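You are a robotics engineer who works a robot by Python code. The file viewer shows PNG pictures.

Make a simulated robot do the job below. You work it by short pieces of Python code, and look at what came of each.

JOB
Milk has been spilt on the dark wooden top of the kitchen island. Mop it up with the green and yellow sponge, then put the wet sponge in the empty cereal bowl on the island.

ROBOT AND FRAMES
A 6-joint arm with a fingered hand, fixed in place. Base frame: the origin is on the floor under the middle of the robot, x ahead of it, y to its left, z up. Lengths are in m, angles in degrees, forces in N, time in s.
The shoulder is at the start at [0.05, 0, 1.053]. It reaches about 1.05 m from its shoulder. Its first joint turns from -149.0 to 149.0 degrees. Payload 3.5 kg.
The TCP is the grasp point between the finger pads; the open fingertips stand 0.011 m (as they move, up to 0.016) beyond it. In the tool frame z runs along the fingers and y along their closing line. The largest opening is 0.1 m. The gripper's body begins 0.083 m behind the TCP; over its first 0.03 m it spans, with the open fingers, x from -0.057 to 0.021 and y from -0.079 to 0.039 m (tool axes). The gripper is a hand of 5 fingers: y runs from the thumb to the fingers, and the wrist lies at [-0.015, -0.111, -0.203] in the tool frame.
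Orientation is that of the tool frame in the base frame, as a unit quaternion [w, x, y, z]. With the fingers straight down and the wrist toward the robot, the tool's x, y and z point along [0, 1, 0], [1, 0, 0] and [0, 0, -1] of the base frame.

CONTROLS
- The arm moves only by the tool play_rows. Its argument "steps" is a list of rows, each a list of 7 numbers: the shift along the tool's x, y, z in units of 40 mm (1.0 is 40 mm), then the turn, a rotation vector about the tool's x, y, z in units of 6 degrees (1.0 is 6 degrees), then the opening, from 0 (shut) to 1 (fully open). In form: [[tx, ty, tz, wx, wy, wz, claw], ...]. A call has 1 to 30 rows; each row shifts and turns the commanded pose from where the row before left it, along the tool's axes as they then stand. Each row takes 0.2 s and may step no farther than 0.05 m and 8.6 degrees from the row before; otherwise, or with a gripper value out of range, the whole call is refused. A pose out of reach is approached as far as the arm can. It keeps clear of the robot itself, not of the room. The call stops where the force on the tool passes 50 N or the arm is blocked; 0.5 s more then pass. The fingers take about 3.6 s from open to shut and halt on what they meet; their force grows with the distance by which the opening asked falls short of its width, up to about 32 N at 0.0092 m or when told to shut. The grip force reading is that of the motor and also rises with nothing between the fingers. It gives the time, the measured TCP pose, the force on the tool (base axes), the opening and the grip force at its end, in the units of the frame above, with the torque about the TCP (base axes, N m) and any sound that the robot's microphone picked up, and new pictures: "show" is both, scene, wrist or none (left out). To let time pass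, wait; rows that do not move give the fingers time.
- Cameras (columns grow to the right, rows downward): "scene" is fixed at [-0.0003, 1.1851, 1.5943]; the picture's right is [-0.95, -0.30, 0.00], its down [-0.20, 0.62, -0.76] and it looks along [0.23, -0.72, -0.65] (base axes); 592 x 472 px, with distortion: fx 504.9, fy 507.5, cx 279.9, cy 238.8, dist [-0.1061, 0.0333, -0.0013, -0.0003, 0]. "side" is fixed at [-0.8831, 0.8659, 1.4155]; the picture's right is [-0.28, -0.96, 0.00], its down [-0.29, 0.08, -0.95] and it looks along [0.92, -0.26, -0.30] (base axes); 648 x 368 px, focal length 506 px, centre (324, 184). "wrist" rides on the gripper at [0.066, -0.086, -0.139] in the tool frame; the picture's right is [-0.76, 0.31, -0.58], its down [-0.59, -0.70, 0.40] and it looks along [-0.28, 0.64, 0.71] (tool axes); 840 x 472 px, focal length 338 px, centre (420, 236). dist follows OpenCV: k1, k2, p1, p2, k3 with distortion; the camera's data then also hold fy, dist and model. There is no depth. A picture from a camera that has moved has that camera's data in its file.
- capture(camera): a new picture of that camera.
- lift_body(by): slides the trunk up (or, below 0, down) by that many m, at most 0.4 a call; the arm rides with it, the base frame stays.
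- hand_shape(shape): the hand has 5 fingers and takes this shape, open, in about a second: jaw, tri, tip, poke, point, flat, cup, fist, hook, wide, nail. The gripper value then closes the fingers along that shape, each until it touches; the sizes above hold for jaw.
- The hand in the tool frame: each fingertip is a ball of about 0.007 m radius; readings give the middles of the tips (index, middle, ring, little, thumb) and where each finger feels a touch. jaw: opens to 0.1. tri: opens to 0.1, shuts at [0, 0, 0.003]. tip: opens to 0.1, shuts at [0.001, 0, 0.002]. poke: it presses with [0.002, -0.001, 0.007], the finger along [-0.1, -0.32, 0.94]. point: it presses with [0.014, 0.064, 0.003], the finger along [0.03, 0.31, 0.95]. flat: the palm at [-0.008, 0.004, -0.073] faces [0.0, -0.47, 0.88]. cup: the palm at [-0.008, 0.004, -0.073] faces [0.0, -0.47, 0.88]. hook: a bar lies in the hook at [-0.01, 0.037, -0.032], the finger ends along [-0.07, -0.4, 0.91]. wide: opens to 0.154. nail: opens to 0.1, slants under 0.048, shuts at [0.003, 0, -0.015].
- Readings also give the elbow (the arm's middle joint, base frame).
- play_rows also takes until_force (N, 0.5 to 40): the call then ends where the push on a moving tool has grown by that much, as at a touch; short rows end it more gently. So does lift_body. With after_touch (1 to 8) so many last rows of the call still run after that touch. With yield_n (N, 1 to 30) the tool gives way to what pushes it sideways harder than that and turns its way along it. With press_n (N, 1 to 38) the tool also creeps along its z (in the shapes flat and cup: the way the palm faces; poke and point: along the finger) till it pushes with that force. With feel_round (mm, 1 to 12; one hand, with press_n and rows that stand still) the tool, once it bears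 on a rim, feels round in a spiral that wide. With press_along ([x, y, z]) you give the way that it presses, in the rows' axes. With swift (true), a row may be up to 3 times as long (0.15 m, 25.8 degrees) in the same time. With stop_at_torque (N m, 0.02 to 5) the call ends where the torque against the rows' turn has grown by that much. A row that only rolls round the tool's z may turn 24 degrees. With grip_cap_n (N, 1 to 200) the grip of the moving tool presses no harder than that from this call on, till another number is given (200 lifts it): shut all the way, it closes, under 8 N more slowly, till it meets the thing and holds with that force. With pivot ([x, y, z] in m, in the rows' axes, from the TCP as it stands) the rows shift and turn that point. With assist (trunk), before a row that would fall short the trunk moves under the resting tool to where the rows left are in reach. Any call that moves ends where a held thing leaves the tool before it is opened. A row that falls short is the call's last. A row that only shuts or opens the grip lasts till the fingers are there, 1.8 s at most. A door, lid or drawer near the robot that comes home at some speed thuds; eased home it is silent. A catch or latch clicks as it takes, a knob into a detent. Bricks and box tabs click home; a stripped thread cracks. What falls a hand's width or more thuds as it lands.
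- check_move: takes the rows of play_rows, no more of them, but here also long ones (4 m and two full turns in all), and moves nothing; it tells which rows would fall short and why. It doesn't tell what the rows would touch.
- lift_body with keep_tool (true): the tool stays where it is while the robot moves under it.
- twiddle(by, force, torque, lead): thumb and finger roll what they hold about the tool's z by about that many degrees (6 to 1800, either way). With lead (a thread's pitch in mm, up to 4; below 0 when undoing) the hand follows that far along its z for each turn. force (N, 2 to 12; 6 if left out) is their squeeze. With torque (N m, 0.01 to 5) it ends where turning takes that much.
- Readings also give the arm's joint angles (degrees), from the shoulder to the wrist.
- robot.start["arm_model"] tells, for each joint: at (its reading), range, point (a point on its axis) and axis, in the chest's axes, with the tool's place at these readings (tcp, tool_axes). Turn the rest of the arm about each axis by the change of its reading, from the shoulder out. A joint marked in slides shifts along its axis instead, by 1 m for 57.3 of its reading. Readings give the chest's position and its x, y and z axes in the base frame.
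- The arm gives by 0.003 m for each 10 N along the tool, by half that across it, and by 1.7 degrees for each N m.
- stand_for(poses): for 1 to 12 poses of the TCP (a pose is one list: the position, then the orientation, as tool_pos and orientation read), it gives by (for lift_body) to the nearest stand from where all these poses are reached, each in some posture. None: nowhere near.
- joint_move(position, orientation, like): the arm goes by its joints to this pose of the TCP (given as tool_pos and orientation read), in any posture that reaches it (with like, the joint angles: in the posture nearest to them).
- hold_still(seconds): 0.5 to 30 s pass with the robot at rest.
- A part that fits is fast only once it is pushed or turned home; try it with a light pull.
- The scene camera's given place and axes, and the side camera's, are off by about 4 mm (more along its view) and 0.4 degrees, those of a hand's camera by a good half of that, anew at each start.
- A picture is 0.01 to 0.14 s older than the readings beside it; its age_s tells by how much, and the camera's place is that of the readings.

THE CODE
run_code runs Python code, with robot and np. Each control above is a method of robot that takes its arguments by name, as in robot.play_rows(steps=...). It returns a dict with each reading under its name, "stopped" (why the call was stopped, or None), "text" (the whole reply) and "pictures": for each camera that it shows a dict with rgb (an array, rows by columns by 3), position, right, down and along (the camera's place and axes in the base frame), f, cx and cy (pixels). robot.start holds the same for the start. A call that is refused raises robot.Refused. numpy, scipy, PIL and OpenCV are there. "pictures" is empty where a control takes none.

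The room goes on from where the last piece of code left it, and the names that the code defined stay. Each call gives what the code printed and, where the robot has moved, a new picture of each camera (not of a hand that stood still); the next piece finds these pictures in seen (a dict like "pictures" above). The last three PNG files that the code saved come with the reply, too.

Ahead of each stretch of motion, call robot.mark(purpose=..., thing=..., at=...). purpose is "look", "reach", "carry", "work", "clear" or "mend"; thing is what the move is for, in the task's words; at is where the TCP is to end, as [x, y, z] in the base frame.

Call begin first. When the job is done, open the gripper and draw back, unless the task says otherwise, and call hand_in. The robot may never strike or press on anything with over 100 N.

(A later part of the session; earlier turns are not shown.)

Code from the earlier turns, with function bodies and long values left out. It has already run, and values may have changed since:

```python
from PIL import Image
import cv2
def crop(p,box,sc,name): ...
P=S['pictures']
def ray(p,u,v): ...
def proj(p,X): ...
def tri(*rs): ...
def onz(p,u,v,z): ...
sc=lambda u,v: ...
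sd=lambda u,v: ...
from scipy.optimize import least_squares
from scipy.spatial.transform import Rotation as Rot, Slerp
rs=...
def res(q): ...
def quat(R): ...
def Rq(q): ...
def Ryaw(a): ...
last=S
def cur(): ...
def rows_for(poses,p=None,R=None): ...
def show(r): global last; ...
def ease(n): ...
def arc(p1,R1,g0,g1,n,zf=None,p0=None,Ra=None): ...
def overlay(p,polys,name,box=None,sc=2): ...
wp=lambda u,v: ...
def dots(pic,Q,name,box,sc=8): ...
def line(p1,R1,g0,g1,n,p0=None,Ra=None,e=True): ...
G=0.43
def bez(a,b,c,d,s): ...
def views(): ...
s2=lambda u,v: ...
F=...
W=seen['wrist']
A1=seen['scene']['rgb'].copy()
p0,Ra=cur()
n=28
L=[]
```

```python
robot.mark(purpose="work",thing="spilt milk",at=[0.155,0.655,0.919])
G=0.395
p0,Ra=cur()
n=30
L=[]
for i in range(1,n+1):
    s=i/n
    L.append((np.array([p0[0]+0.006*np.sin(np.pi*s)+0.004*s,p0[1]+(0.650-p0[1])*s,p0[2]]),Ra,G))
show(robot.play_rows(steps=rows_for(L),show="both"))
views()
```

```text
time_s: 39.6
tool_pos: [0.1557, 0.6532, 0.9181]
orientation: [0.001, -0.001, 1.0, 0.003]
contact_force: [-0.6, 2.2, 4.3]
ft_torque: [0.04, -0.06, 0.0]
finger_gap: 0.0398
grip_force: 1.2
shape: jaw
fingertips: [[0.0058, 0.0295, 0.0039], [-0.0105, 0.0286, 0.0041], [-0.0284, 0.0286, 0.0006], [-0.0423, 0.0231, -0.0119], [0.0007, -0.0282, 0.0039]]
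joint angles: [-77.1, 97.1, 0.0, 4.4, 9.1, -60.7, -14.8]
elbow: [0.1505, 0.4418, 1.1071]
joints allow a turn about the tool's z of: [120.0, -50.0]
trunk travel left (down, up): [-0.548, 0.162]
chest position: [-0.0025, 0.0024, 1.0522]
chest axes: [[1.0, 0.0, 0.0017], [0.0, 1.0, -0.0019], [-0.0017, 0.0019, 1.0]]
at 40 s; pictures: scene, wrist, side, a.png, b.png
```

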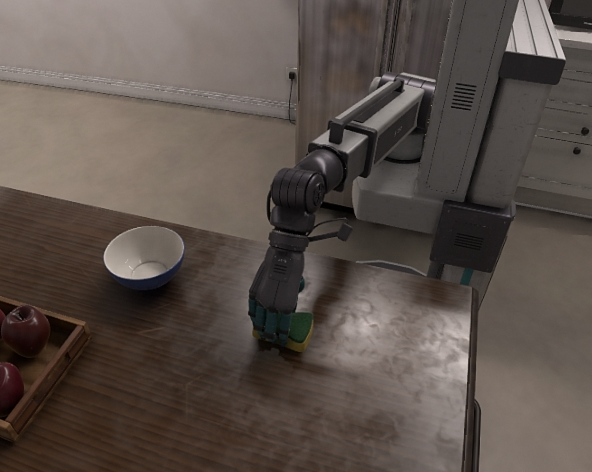

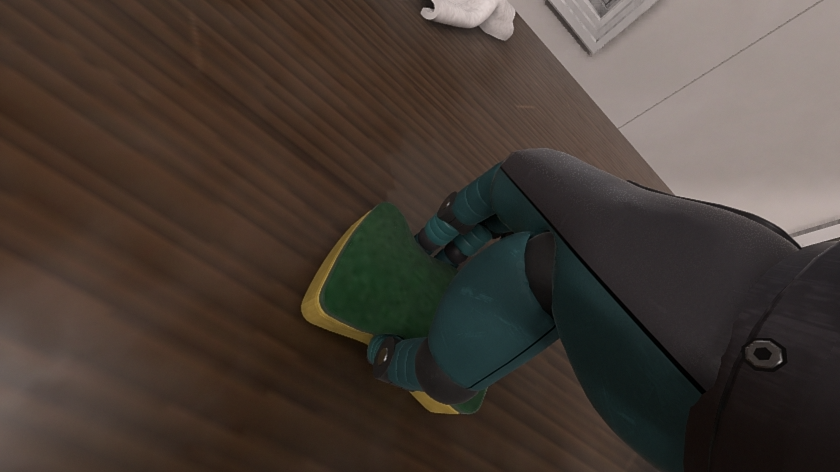

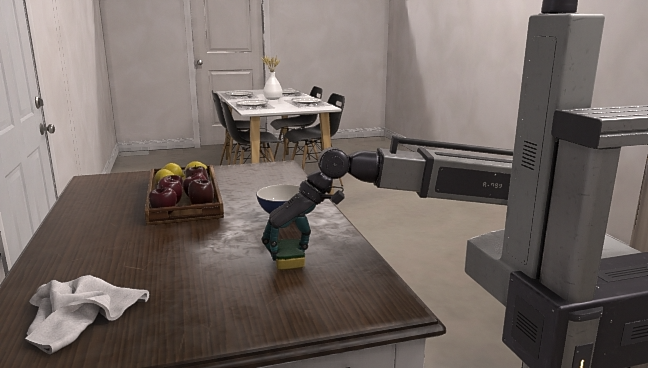

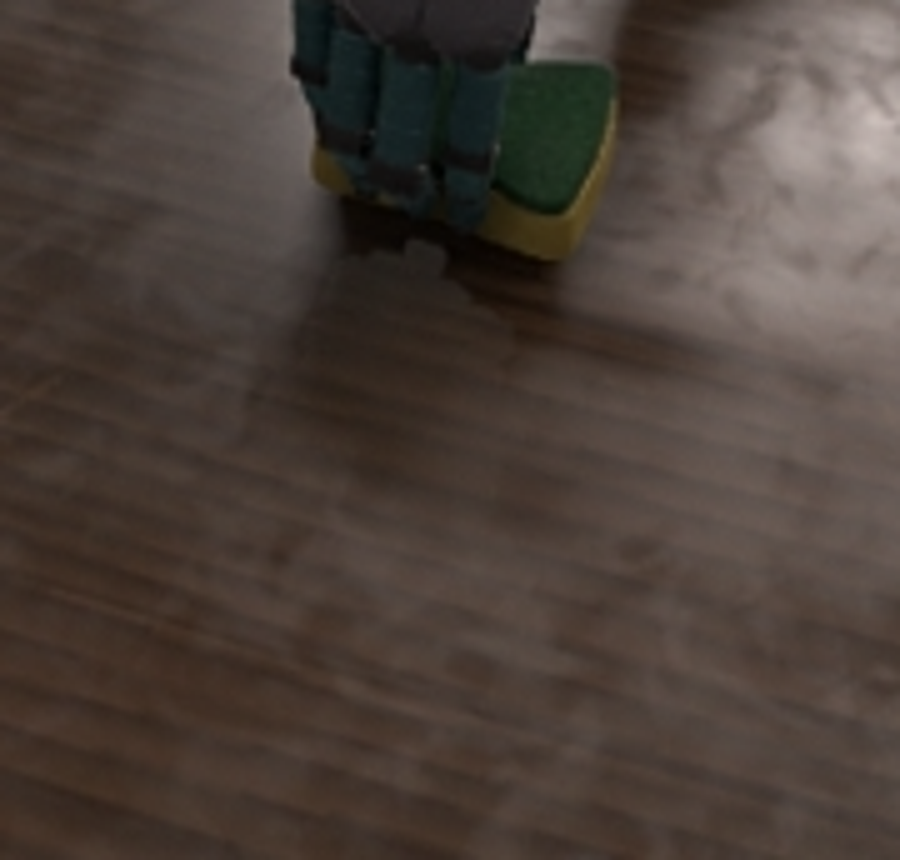

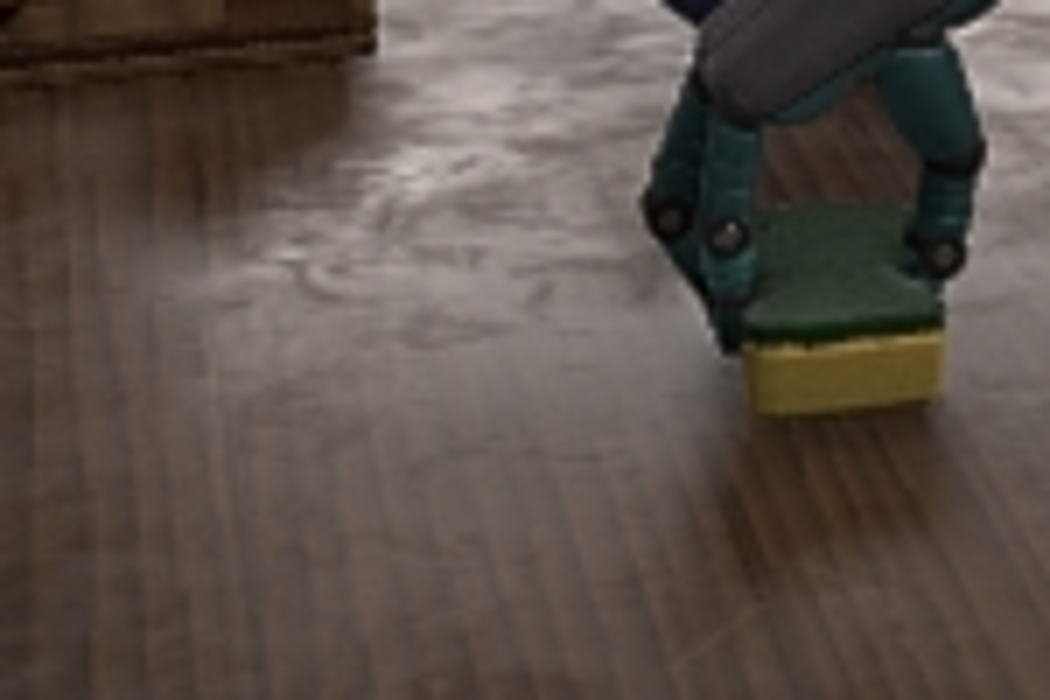

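```python
def avg(c,n=4): return np.mean([robot.capture(camera=c)['pictures'][c]['rgb'].astype(float) for _ in range(n)],0)
B0=seen['scene']['rgb'].astype(float);Wb=seen['wrist']['rgb'].astype(float)
show(robot.hold_still(seconds=5))
B1=avg('scene',1);Wc=avg('wrist',1)
def enh(a,box,sc,lo=20,hi=110):
    x=np.clip((a[box[1]:box[3],box[0]:box[2]]-lo)/(hi-lo),0,1)*255
    return cv2.resize(x.astype(np.uint8),None,fx=sc,fy=sc,interpolation=cv2.INTER_CUBIC)
b=(220,330,320,430)
Image.fromarray(np.hstack([enh(B0,b,6),enh(B1,b,6)])).save('a.png')
b=(350,110,500,260)
Image.fromarray(np.hstack([enh(Wb,b,4),enh(Wc,b,4)])).save('b.png')
for A in (A1.astype(float),B0,B1): print(A[353:360,262:276].mean((0,1)),A[380:395,258:280].mean((0,1)),A[430:450,258:280].mean((0,1)))
```

```text
time_s: 44.6
tool_pos: [0.1556, 0.6529, 0.9182]
orientation: [0.001, 0.0, 1.0, 0.003]
contact_force: [0.4, 2.9, 5.8]
mean force: [-0.06, 2.96, 4.6]
ft_torque: [0.05, -0.01, -0.01]
finger_gap: 0.0398
grip_force: 0.9
shape: jaw
fingertips: [[0.0058, 0.0295, 0.0039], [-0.0105, 0.0286, 0.0041], [-0.0284, 0.0286, 0.0006], [-0.0423, 0.0231, -0.0119], [0.0007, -0.0282, 0.0039]]
joint angles: [-77.1, 97.2, 0.0, 4.4, 9.1, -60.8, -14.8]
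elbow: [0.153, 0.4399, 1.112]
trunk travel left (down, up): [-0.548, 0.162]
chest position: [-0.0025, 0.0024, 1.0522]
chest axes: [[1.0, 0.0, 0.0017], [0.0, 1.0, -0.0019], [-0.0017, 0.0019, 1.0]]
[43.2959 40.8776 36.4184] [69.8394 59.6576 52.0182] [73.6136 58.9    50.7545]
[38.9796 33.102  28.1327] [55.7424 43.303  35.1606] [73.925  59.1614 50.8295]
[32.051  25.6735 20.9286] [53.4152 40.5121 32.1788] [74.025  59.0932 50.9477]
at 45 s; pictures: scene, wrist, side, a.png, b.png
```

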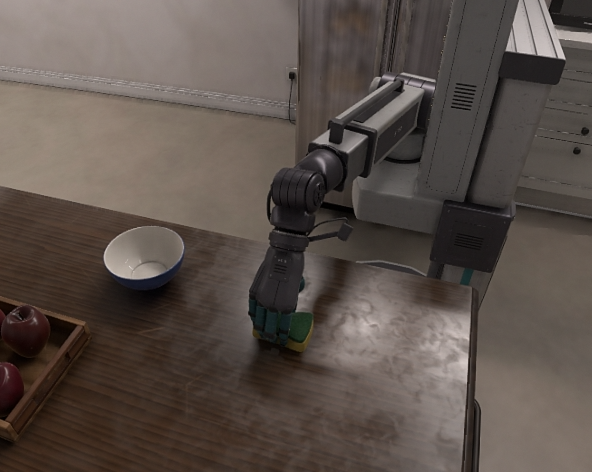

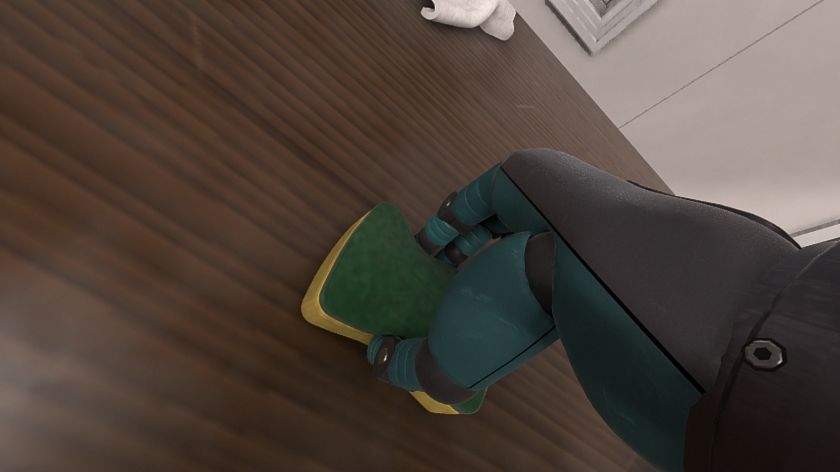

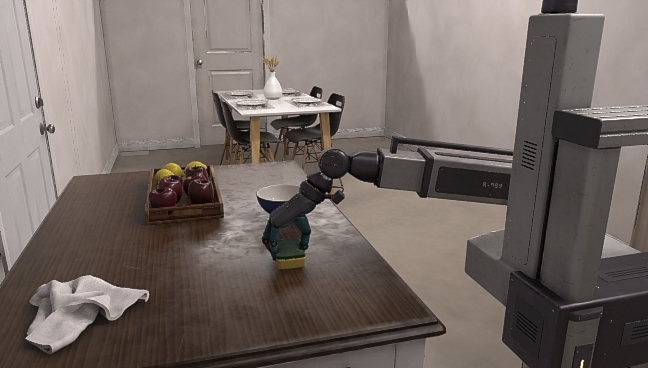

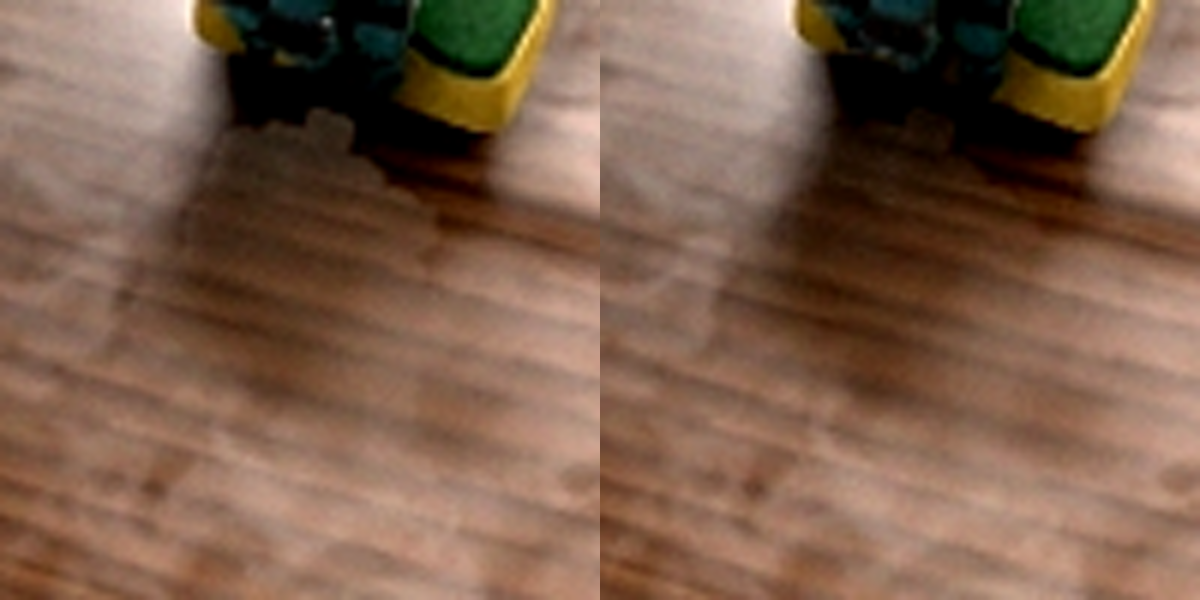

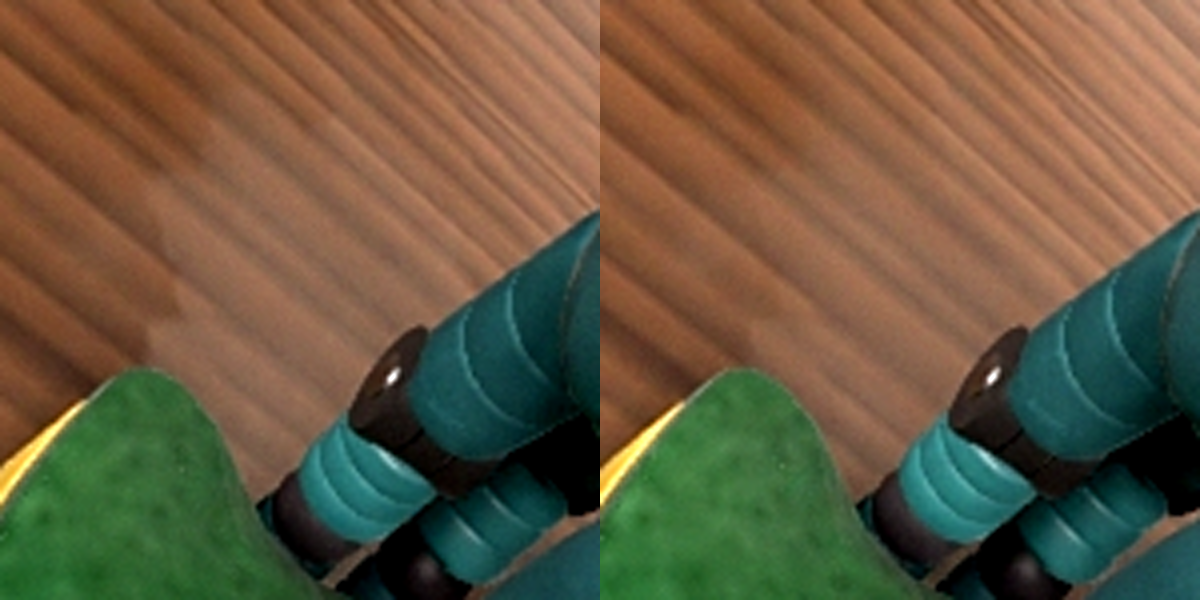

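```python
Rb=Ryaw(65)
BC=np.array([0.448,0.603])
off=Rb@np.array([-0.005,0,0])
p1=np.array([BC[0]-off[0],BC[1]-off[1],1.012])
p0,Ra=cur()
c1=p0+[0.0,0,0.11];c2=p1+[-0.10,0.02,0.04]
sl=Slerp([0,1],Rot.from_matrix([Ra,Rb]))
L=[(bez(p0,c1,c2,p1,min(s,1)),sl(min(s,1)**1.5).as_matrix(),G) for s in ease(22)]
for l in L: print(l[0])
rows=rows_for(L)
ck=robot.check_move(steps=rows)['text'];print(ck)
if ck.startswith('every row'):
    robot.mark(purpose="carry",thing="wet sponge",at=[float(p1[0]),float(p1[1]),0.95])
    show(robot.play_rows(steps=rows,show="both"))
    th=np.linspace(0,2*np.pi,60)
    ring=lambda c,r,z:np.stack([c[0]+r*np.cos(th),c[1]+r*np.sin(th),z+0*th],1)
    overlay(last['pictures']['wrist'],[ring(BC,0.0745,0.97)],'a.png')
    crop(last['pictures']['scene'],(70,170,220,310),6,'b.png')
    crop(robot.capture(camera='side')['pictures']['side'],(230,130,340,230),8,'c.png')
```

```text
[0.1557 0.6529 0.9221]
[0.1565 0.6528 0.9314]
[0.1597 0.6523 0.9451]
[0.1658 0.6514 0.9592]
[0.1742 0.6501 0.9719]
[0.1848 0.6485 0.9833]
[0.1973 0.6466 0.9934]
[0.2115 0.6444 1.0022]
[0.2271 0.642  1.0098]
[0.2441 0.6393 1.0162]
[0.262  0.6365 1.0213]
[0.2808 0.6335 1.0253]
[0.3001 0.6304 1.0281]
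[0.3198 0.6272 1.0297]
[0.3396 0.6239 1.0302]
[0.3592 0.6205 1.0295]
[0.3786 0.6172 1.0278]
[0.3974 0.6138 1.0249]
[0.4153 0.6105 1.021 ]
[0.4307 0.6076 1.0166]
[0.4398 0.6058 1.0134]
[0.4435 0.6051 1.012 ]
every row is in reach
fingertips at the last pose, as now bent (base frame): [[0.45, 0.632, 1.005], [0.466, 0.625, 1.005], [0.481, 0.617, 1.008], [0.491, 0.607, 1.021], [0.431, 0.579, 1.005]]
time_s: 49.3
tool_pos: [0.4442, 0.6038, 1.0094]
orientation: [-0.002, 0.215, 0.977, -0.001]
contact_force: [0.4, 0.4, -1.3]
ft_torque: [0.01, 0.01, 0.0]
finger_gap: 0.0389
grip_force: 0.6
shape: jaw
fingertips: [[0.0058, 0.0295, 0.0039], [-0.0105, 0.0286, 0.0041], [-0.0284, 0.0286, 0.0006], [-0.0423, 0.0231, -0.0119], [0.0001, -0.0289, 0.0041]]
joint angles: [-53.8, 104.8, 0.0, 8.8, 7.5, -68.6, -11.7]
elbow: [0.3537, 0.4166, 1.1876]
joints allow a turn about the tool's z of: [110.0, -50.0]
trunk travel left (down, up): [-0.548, 0.162]
chest position: [-0.0014, 0.0017, 1.0524]
chest axes: [[1.0, 0.0, 0.001], [0.0, 1.0, -0.0018], [-0.001, 0.0018, 1.0]]
at 49 s; pictures: scene, wrist, side, a.png, b.png, c.png
```

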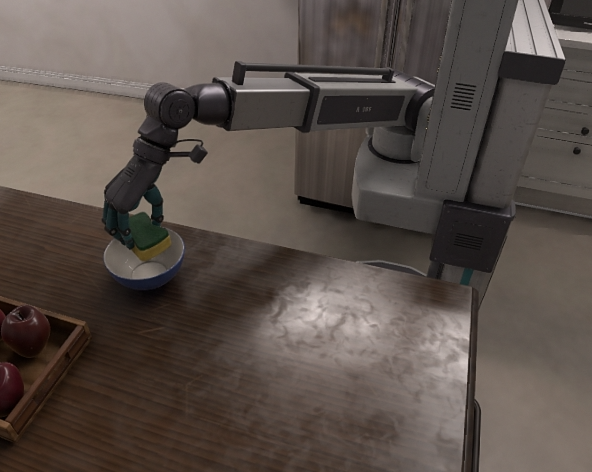

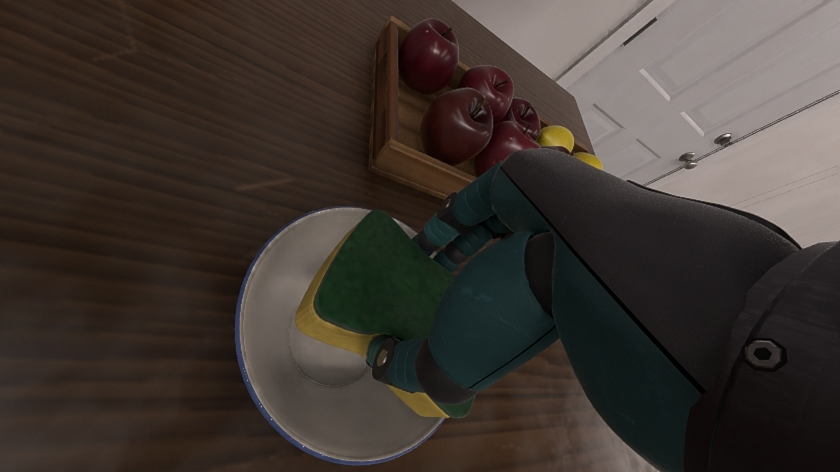

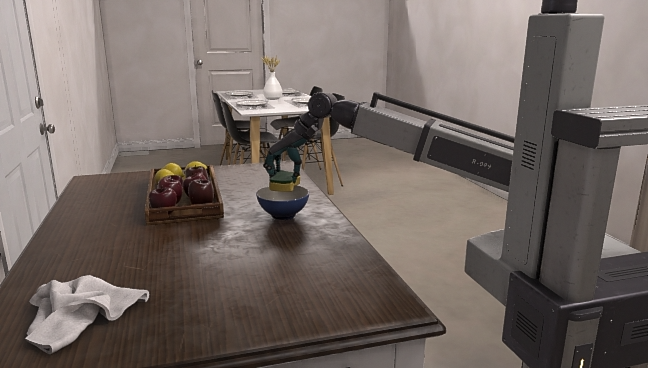

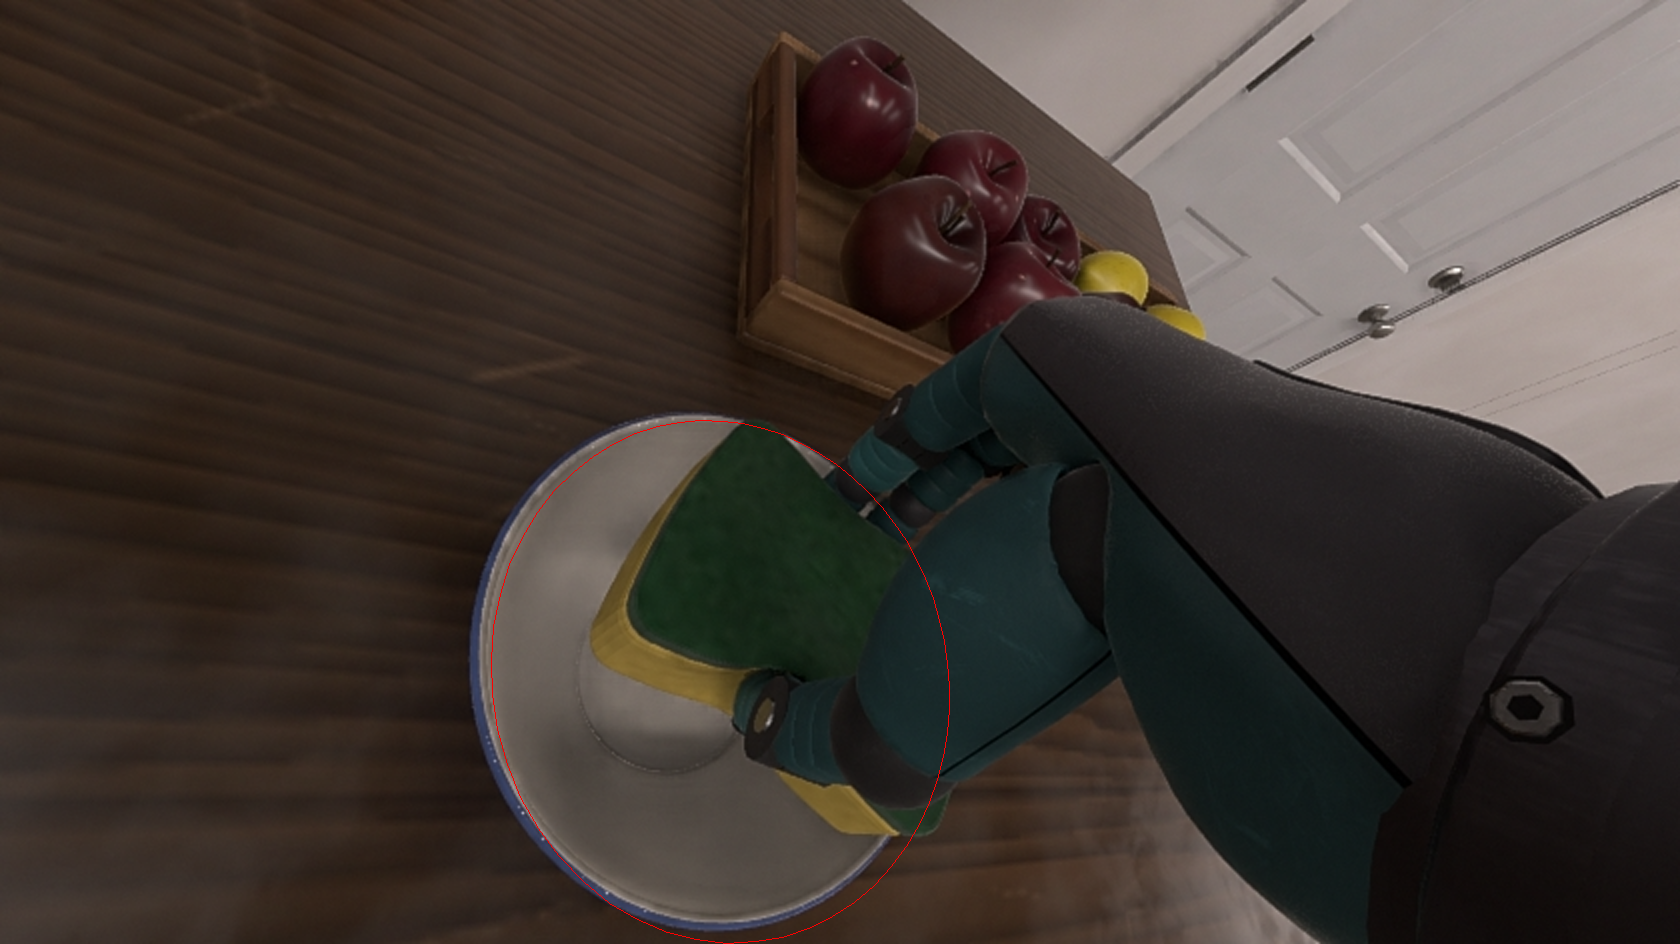

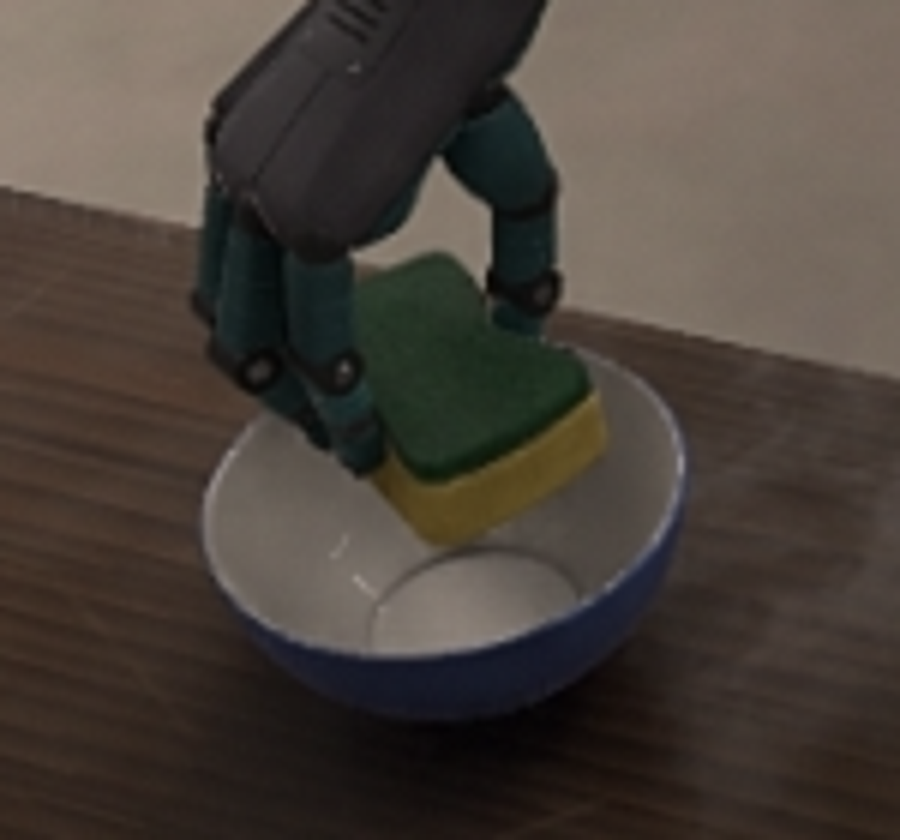

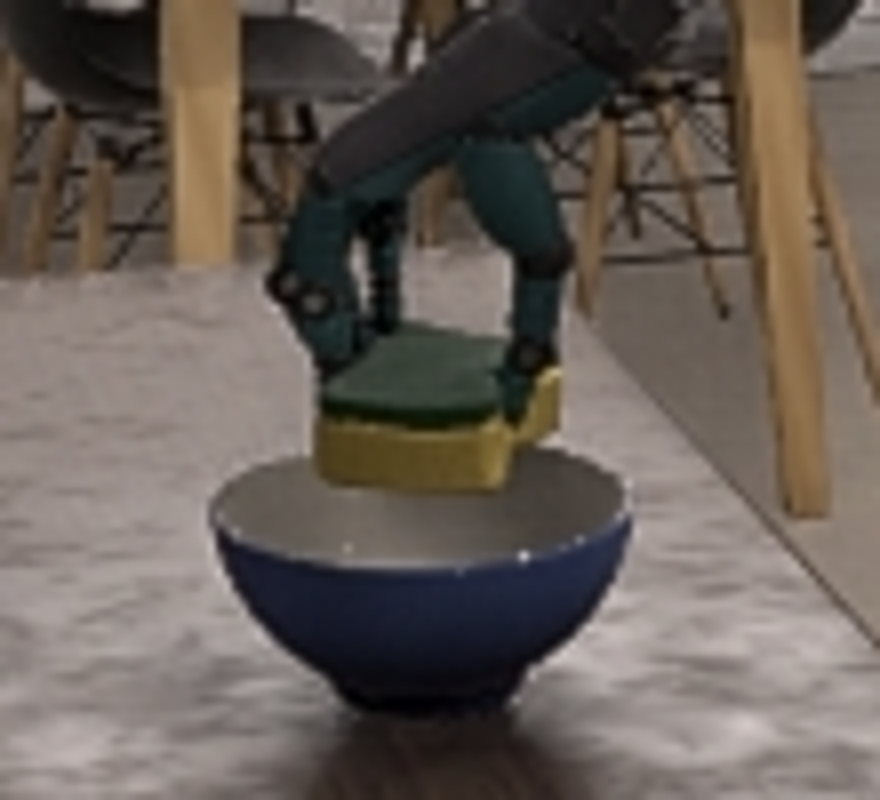

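```python
W=seen['wrist']
rw=[wp(*a) for a in [(680,414),(600,437),(530,497),(490,580),(481,660),(497,760),(545,845),(610,895),(700,921),(790,908),(860,865)]]
for z in (0.965,0.97,0.975):
    Q=np.array([onz(W,*a,z) for a in rw])
    f=least_squares(lambda q:np.hypot(*(Q[:,:2]-q[:2]).T)-q[2],[0.45,0.6,0.07]);print(z,f.x,np.abs(f.fun).max())
# sponge corners (top) in tool frame
p,R=cur()
for a in [(622,622),(752,405),(935,845)]:
    X=onz(W,*wp(*a),p[2]+0.011);print(X,R.T@(X-p))
for a in [(428,478),(600,372),(440,243)]:
    X=onz(seen['scene'],70+a[0]/6-.5,170+a[1]/6-.5,p[2]+0.011);print(X,R.T@(X-p))
Q=np.array([onz(P['scene'],*a,0.97) for a in rs]);print(least_squares(lambda q:np.hypot(*(Q[:,:2]-q[:2]).T)-q[2],[0.45,0.6,0.07]).x)
N=seen['scene']['rgb'].astype(float);O=P['scene']['rgb'].astype(float)
b=(140,270,400,470)
Image.fromarray(enh(N,b,5,20,150)).save('a.png')
Image.fromarray(enh(cv2.GaussianBlur(N-O,(0,0),0.8),b,4,-25,25)).save('b.png')
crop(seen['side'],(170,210,330,320),7,'c.png')
```

```text
0.965 [0.4454 0.6071 0.0746] 0.0008305298474856476
0.97 [0.4427 0.6057 0.0726] 0.0008079369591590391
0.975 [0.4401 0.6042 0.0705] 0.0007853426101967625
[0.3884 0.5898 1.0204] [ 0.0448 -0.0362 -0.0107]
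[0.4151 0.6485 1.0204] [ 0.0452  0.0283 -0.0109]
[0.4633 0.5487 1.0204] [-0.0404 -0.042  -0.011 ]
[0.4237 0.6449 1.0204] [ 0.0359  0.0286 -0.011 ]
[0.3981 0.587  1.0204] [ 0.0349 -0.0346 -0.0108]
[0.4759 0.5455 1.0204] [-0.0532 -0.0396 -0.0111]
[0.4535 0.5995 0.075 ]
at 49 s; pictures: a.png, b.png, c.png
```

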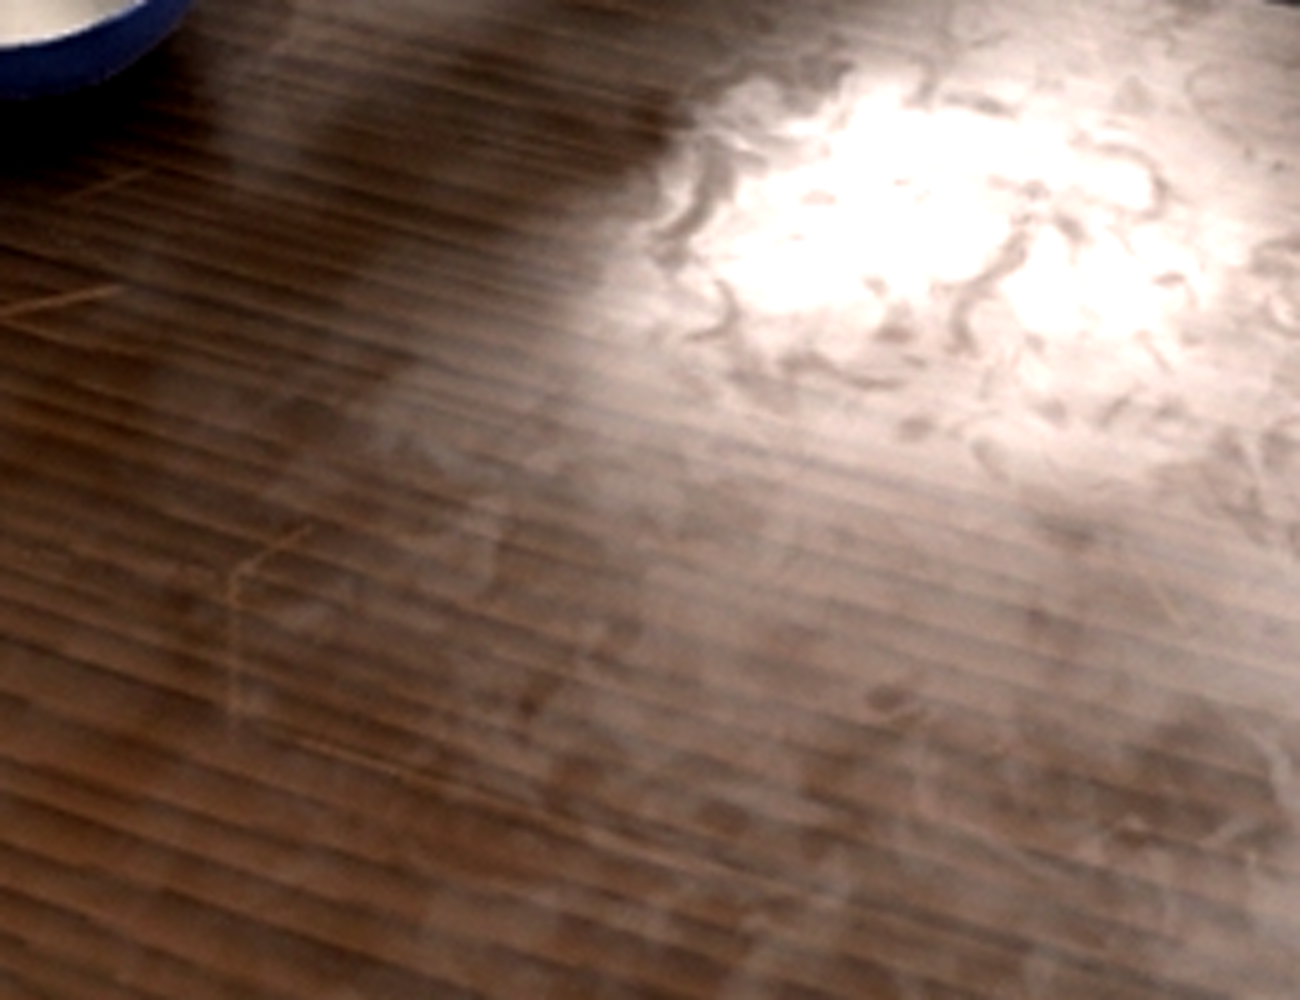

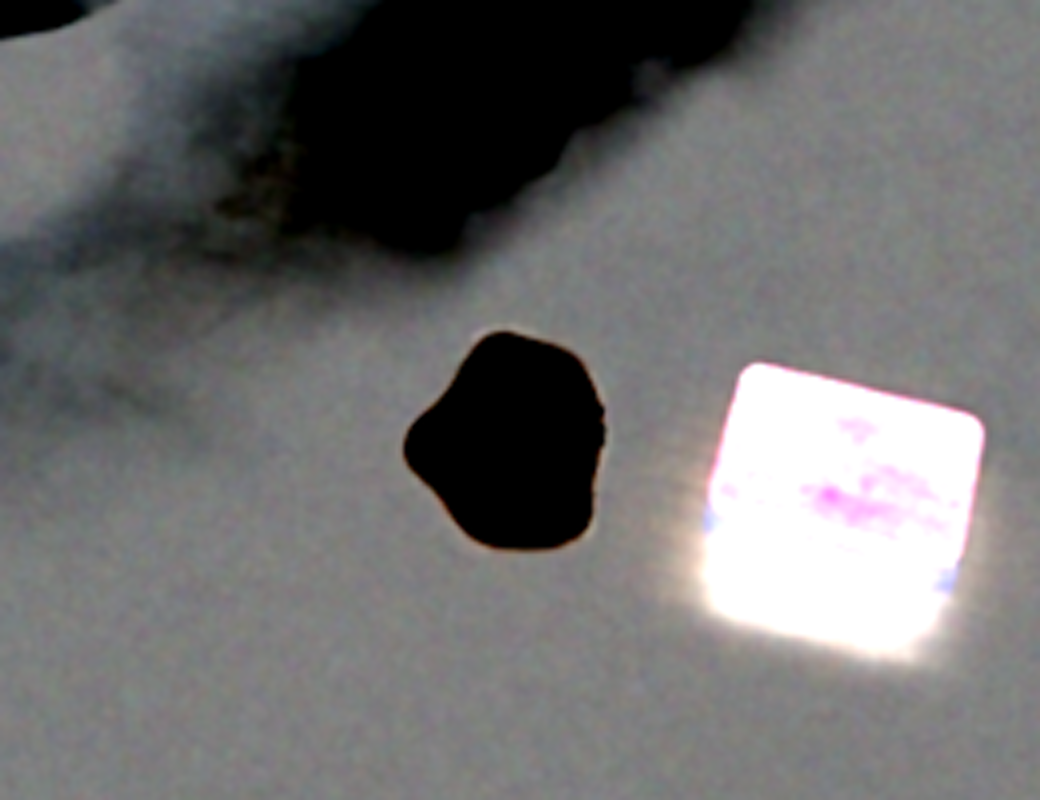

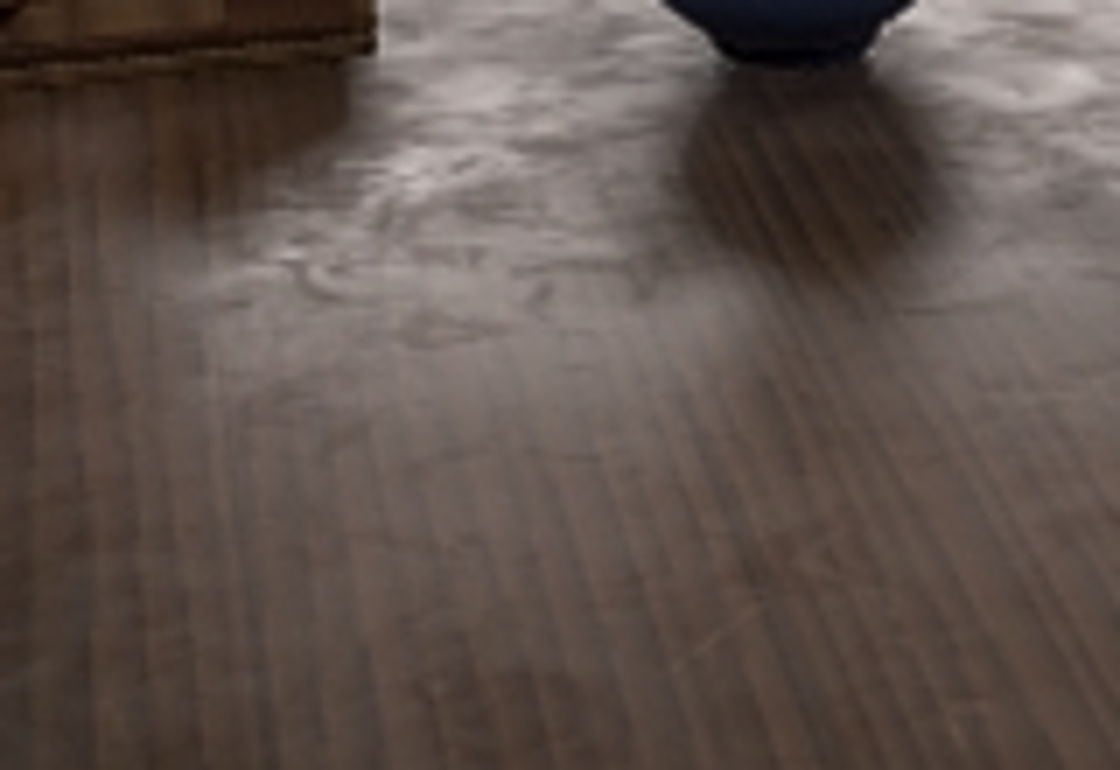

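```python
robot.mark(purpose="carry",thing="wet sponge",at=[0.447,0.606,0.946])
p0,Ra=cur()
L=[]
n=14
for i in range(1,n+1):
    s=i/n;k=min(1,s*2.5)
    L.append((np.array([p0[0]+(0.447-p0[0])*k,p0[1]+(0.606-p0[1])*k,p0[2]+(0.944-p0[2])*(1-(1-s)**1.3)]),Ra,G))
show(robot.play_rows(steps=rows_for(L),until_force=2.0,show="both"))
crop(last['pictures']['scene'],(70,170,220,310),6,'b.png')
crop(robot.capture(camera='side')['pictures']['side'],(230,130,340,230),8,'c.png')
```

```text
time_s: 53.3
tool_pos: [0.4449, 0.6047, 0.9453]
orientation: [-0.001, 0.215, 0.977, -0.001]
contact_force: [-1.7, 1.0, 1.0]
ft_torque: [-0.01, 0.0, 0.03]
finger_gap: 0.0389
grip_force: 0.2
shape: jaw
fingertips: [[0.0058, 0.0295, 0.0039], [-0.0105, 0.0286, 0.0041], [-0.0284, 0.0286, 0.0006], [-0.0423, 0.0231, -0.0119], [0.0001, -0.0289, 0.0041]]
joint angles: [-53.7, 98.9, 0.0, 8.2, 7.8, -62.8, -12.7]
elbow: [0.3562, 0.4173, 1.1383]
joints allow a turn about the tool's z of: [120.0, -50.0]
trunk travel left (down, up): [-0.548, 0.162]
chest position: [-0.0015, 0.0018, 1.0524]
chest axes: [[1.0, 0.0, 0.0011], [0.0, 1.0, -0.0019], [-0.0011, 0.0019, 1.0]]
at 53 s; pictures: scene, wrist, side, b.png, c.png
```

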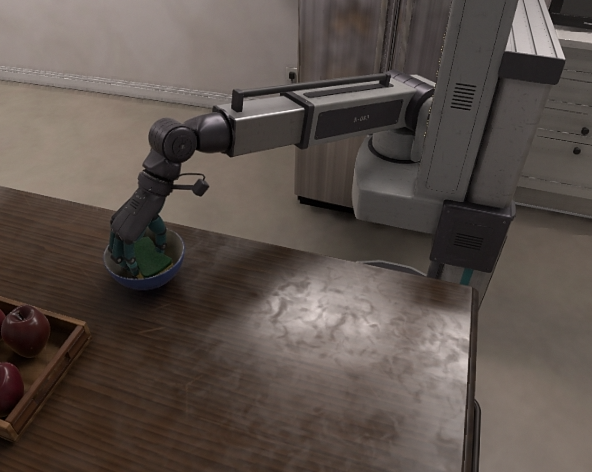

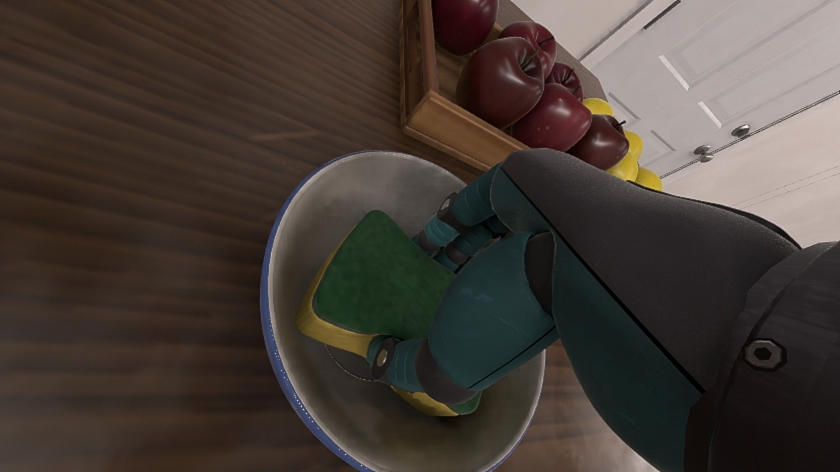

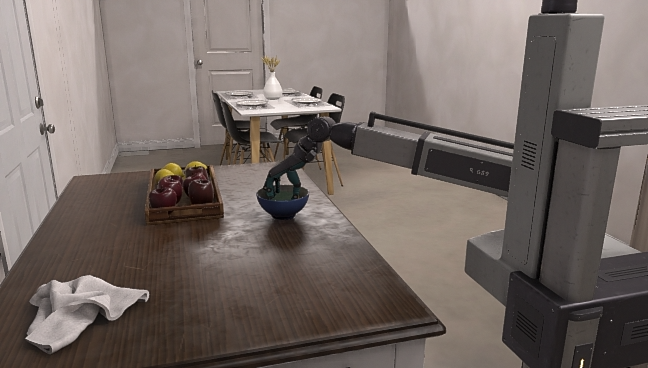

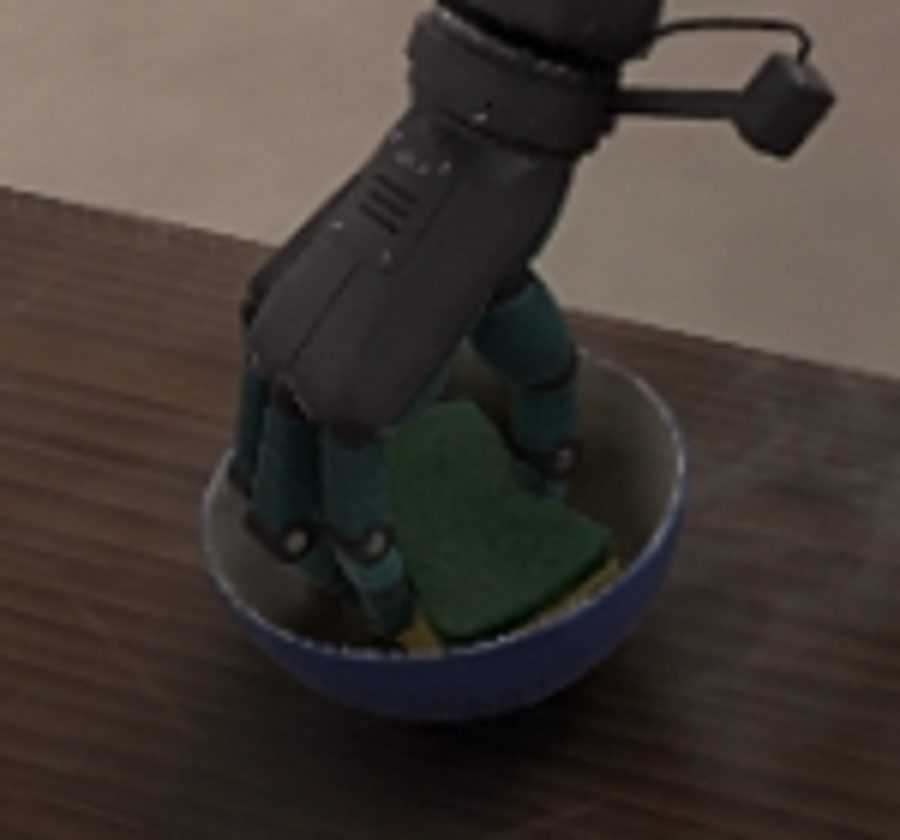

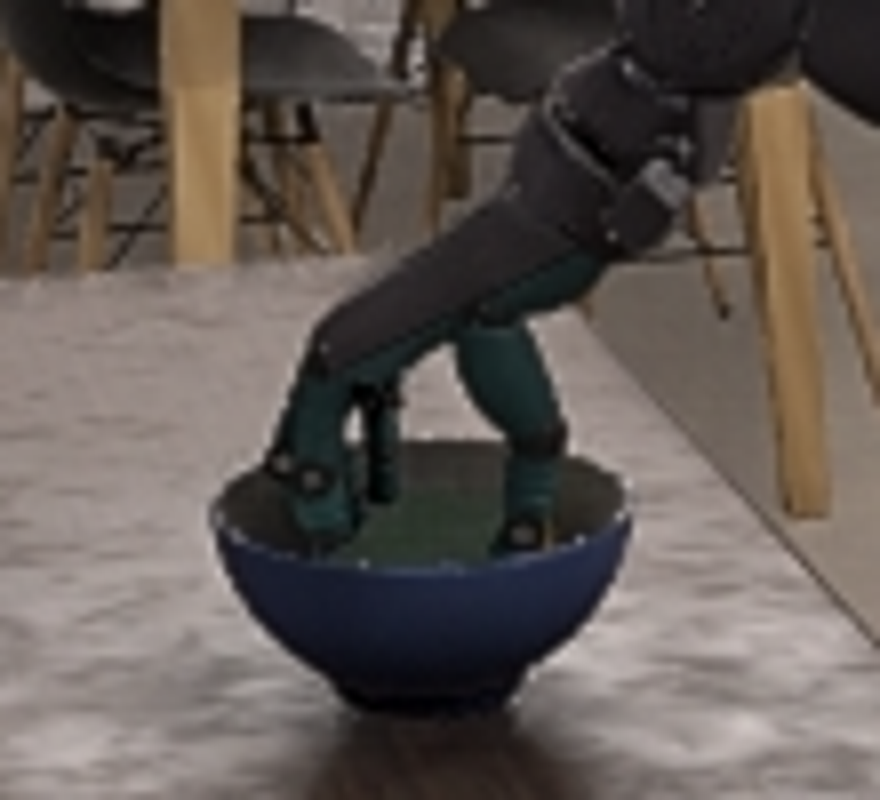

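```python
p0,Ra=cur()
pe=np.array([0.425,0.545,1.07])
L=[(p0,Ra,0.73),(p0,Ra,0.73)]
c1=p0+[0,0,0.08];c2=p0+[0,0,0.11]
for s in ease(14):
    q=bez(p0,c1,c2,pe,min(s,1)**1.3)
    L.append((q,Ra,0.73+0.27*float(np.clip((q[2]-0.995)/0.06,0,1))))
rows=rows_for(L)
ck=robot.check_move(steps=rows)['text'];print(ck)
if ck.startswith('every row'):
    robot.mark(purpose="clear",thing="wet sponge",at=pe.tolist())
    show(robot.play_rows(steps=rows,show="both"))
    crop(last['pictures']['scene'],(70,170,220,310),6,'b.png')
    crop(robot.capture(camera='side')['pictures']['side'],(230,130,340,230),8,'c.png')
    N=last['pictures']['scene']['rgb'].astype(float)
    Image.fromarray(enh(cv2.GaussianBlur(N-O,(0,0),0.8),(0,180,500,472),2,-40,40)).save('a.png')
```

```text
every row is in reach
fingertips at the last pose, as now bent (base frame): [[0.433, 0.575, 1.064], [0.448, 0.568, 1.064], [0.463, 0.56, 1.067], [0.474, 0.55, 1.08], [0.413, 0.521, 1.065]]
time_s: 57.6
tool_pos: [0.4259, 0.5467, 1.0682]
orientation: [-0.001, 0.215, 0.977, -0.001]
contact_force: [0.2, -0.1, -0.1]
ft_torque: [0.02, -0.02, -0.02]
finger_gap: 0.1
grip_force: 0.0
shape: jaw
fingertips: [[0.0061, 0.0559, -0.0006], [-0.0102, 0.0561, 0.0038], [-0.0273, 0.0585, 0.0012], [-0.0429, 0.0539, -0.0205], [-0.0006, -0.058, 0.0033]]
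joint angles: [-51.7, 111.5, 0.0, 6.8, 8.5, -75.5, -12.8]
elbow: [0.3372, 0.3648, 1.2359]
joints allow a turn about the tool's z of: [100.0, -40.0]
trunk travel left (down, up): [-0.548, 0.162]
chest position: [-0.0014, 0.0016, 1.0524]
chest axes: [[1.0, 0.0, 0.0011], [0.0, 1.0, -0.0017], [-0.0011, 0.0017, 1.0]]
at 58 s; pictures: scene, wrist, side, b.png, c.png, a.png
```

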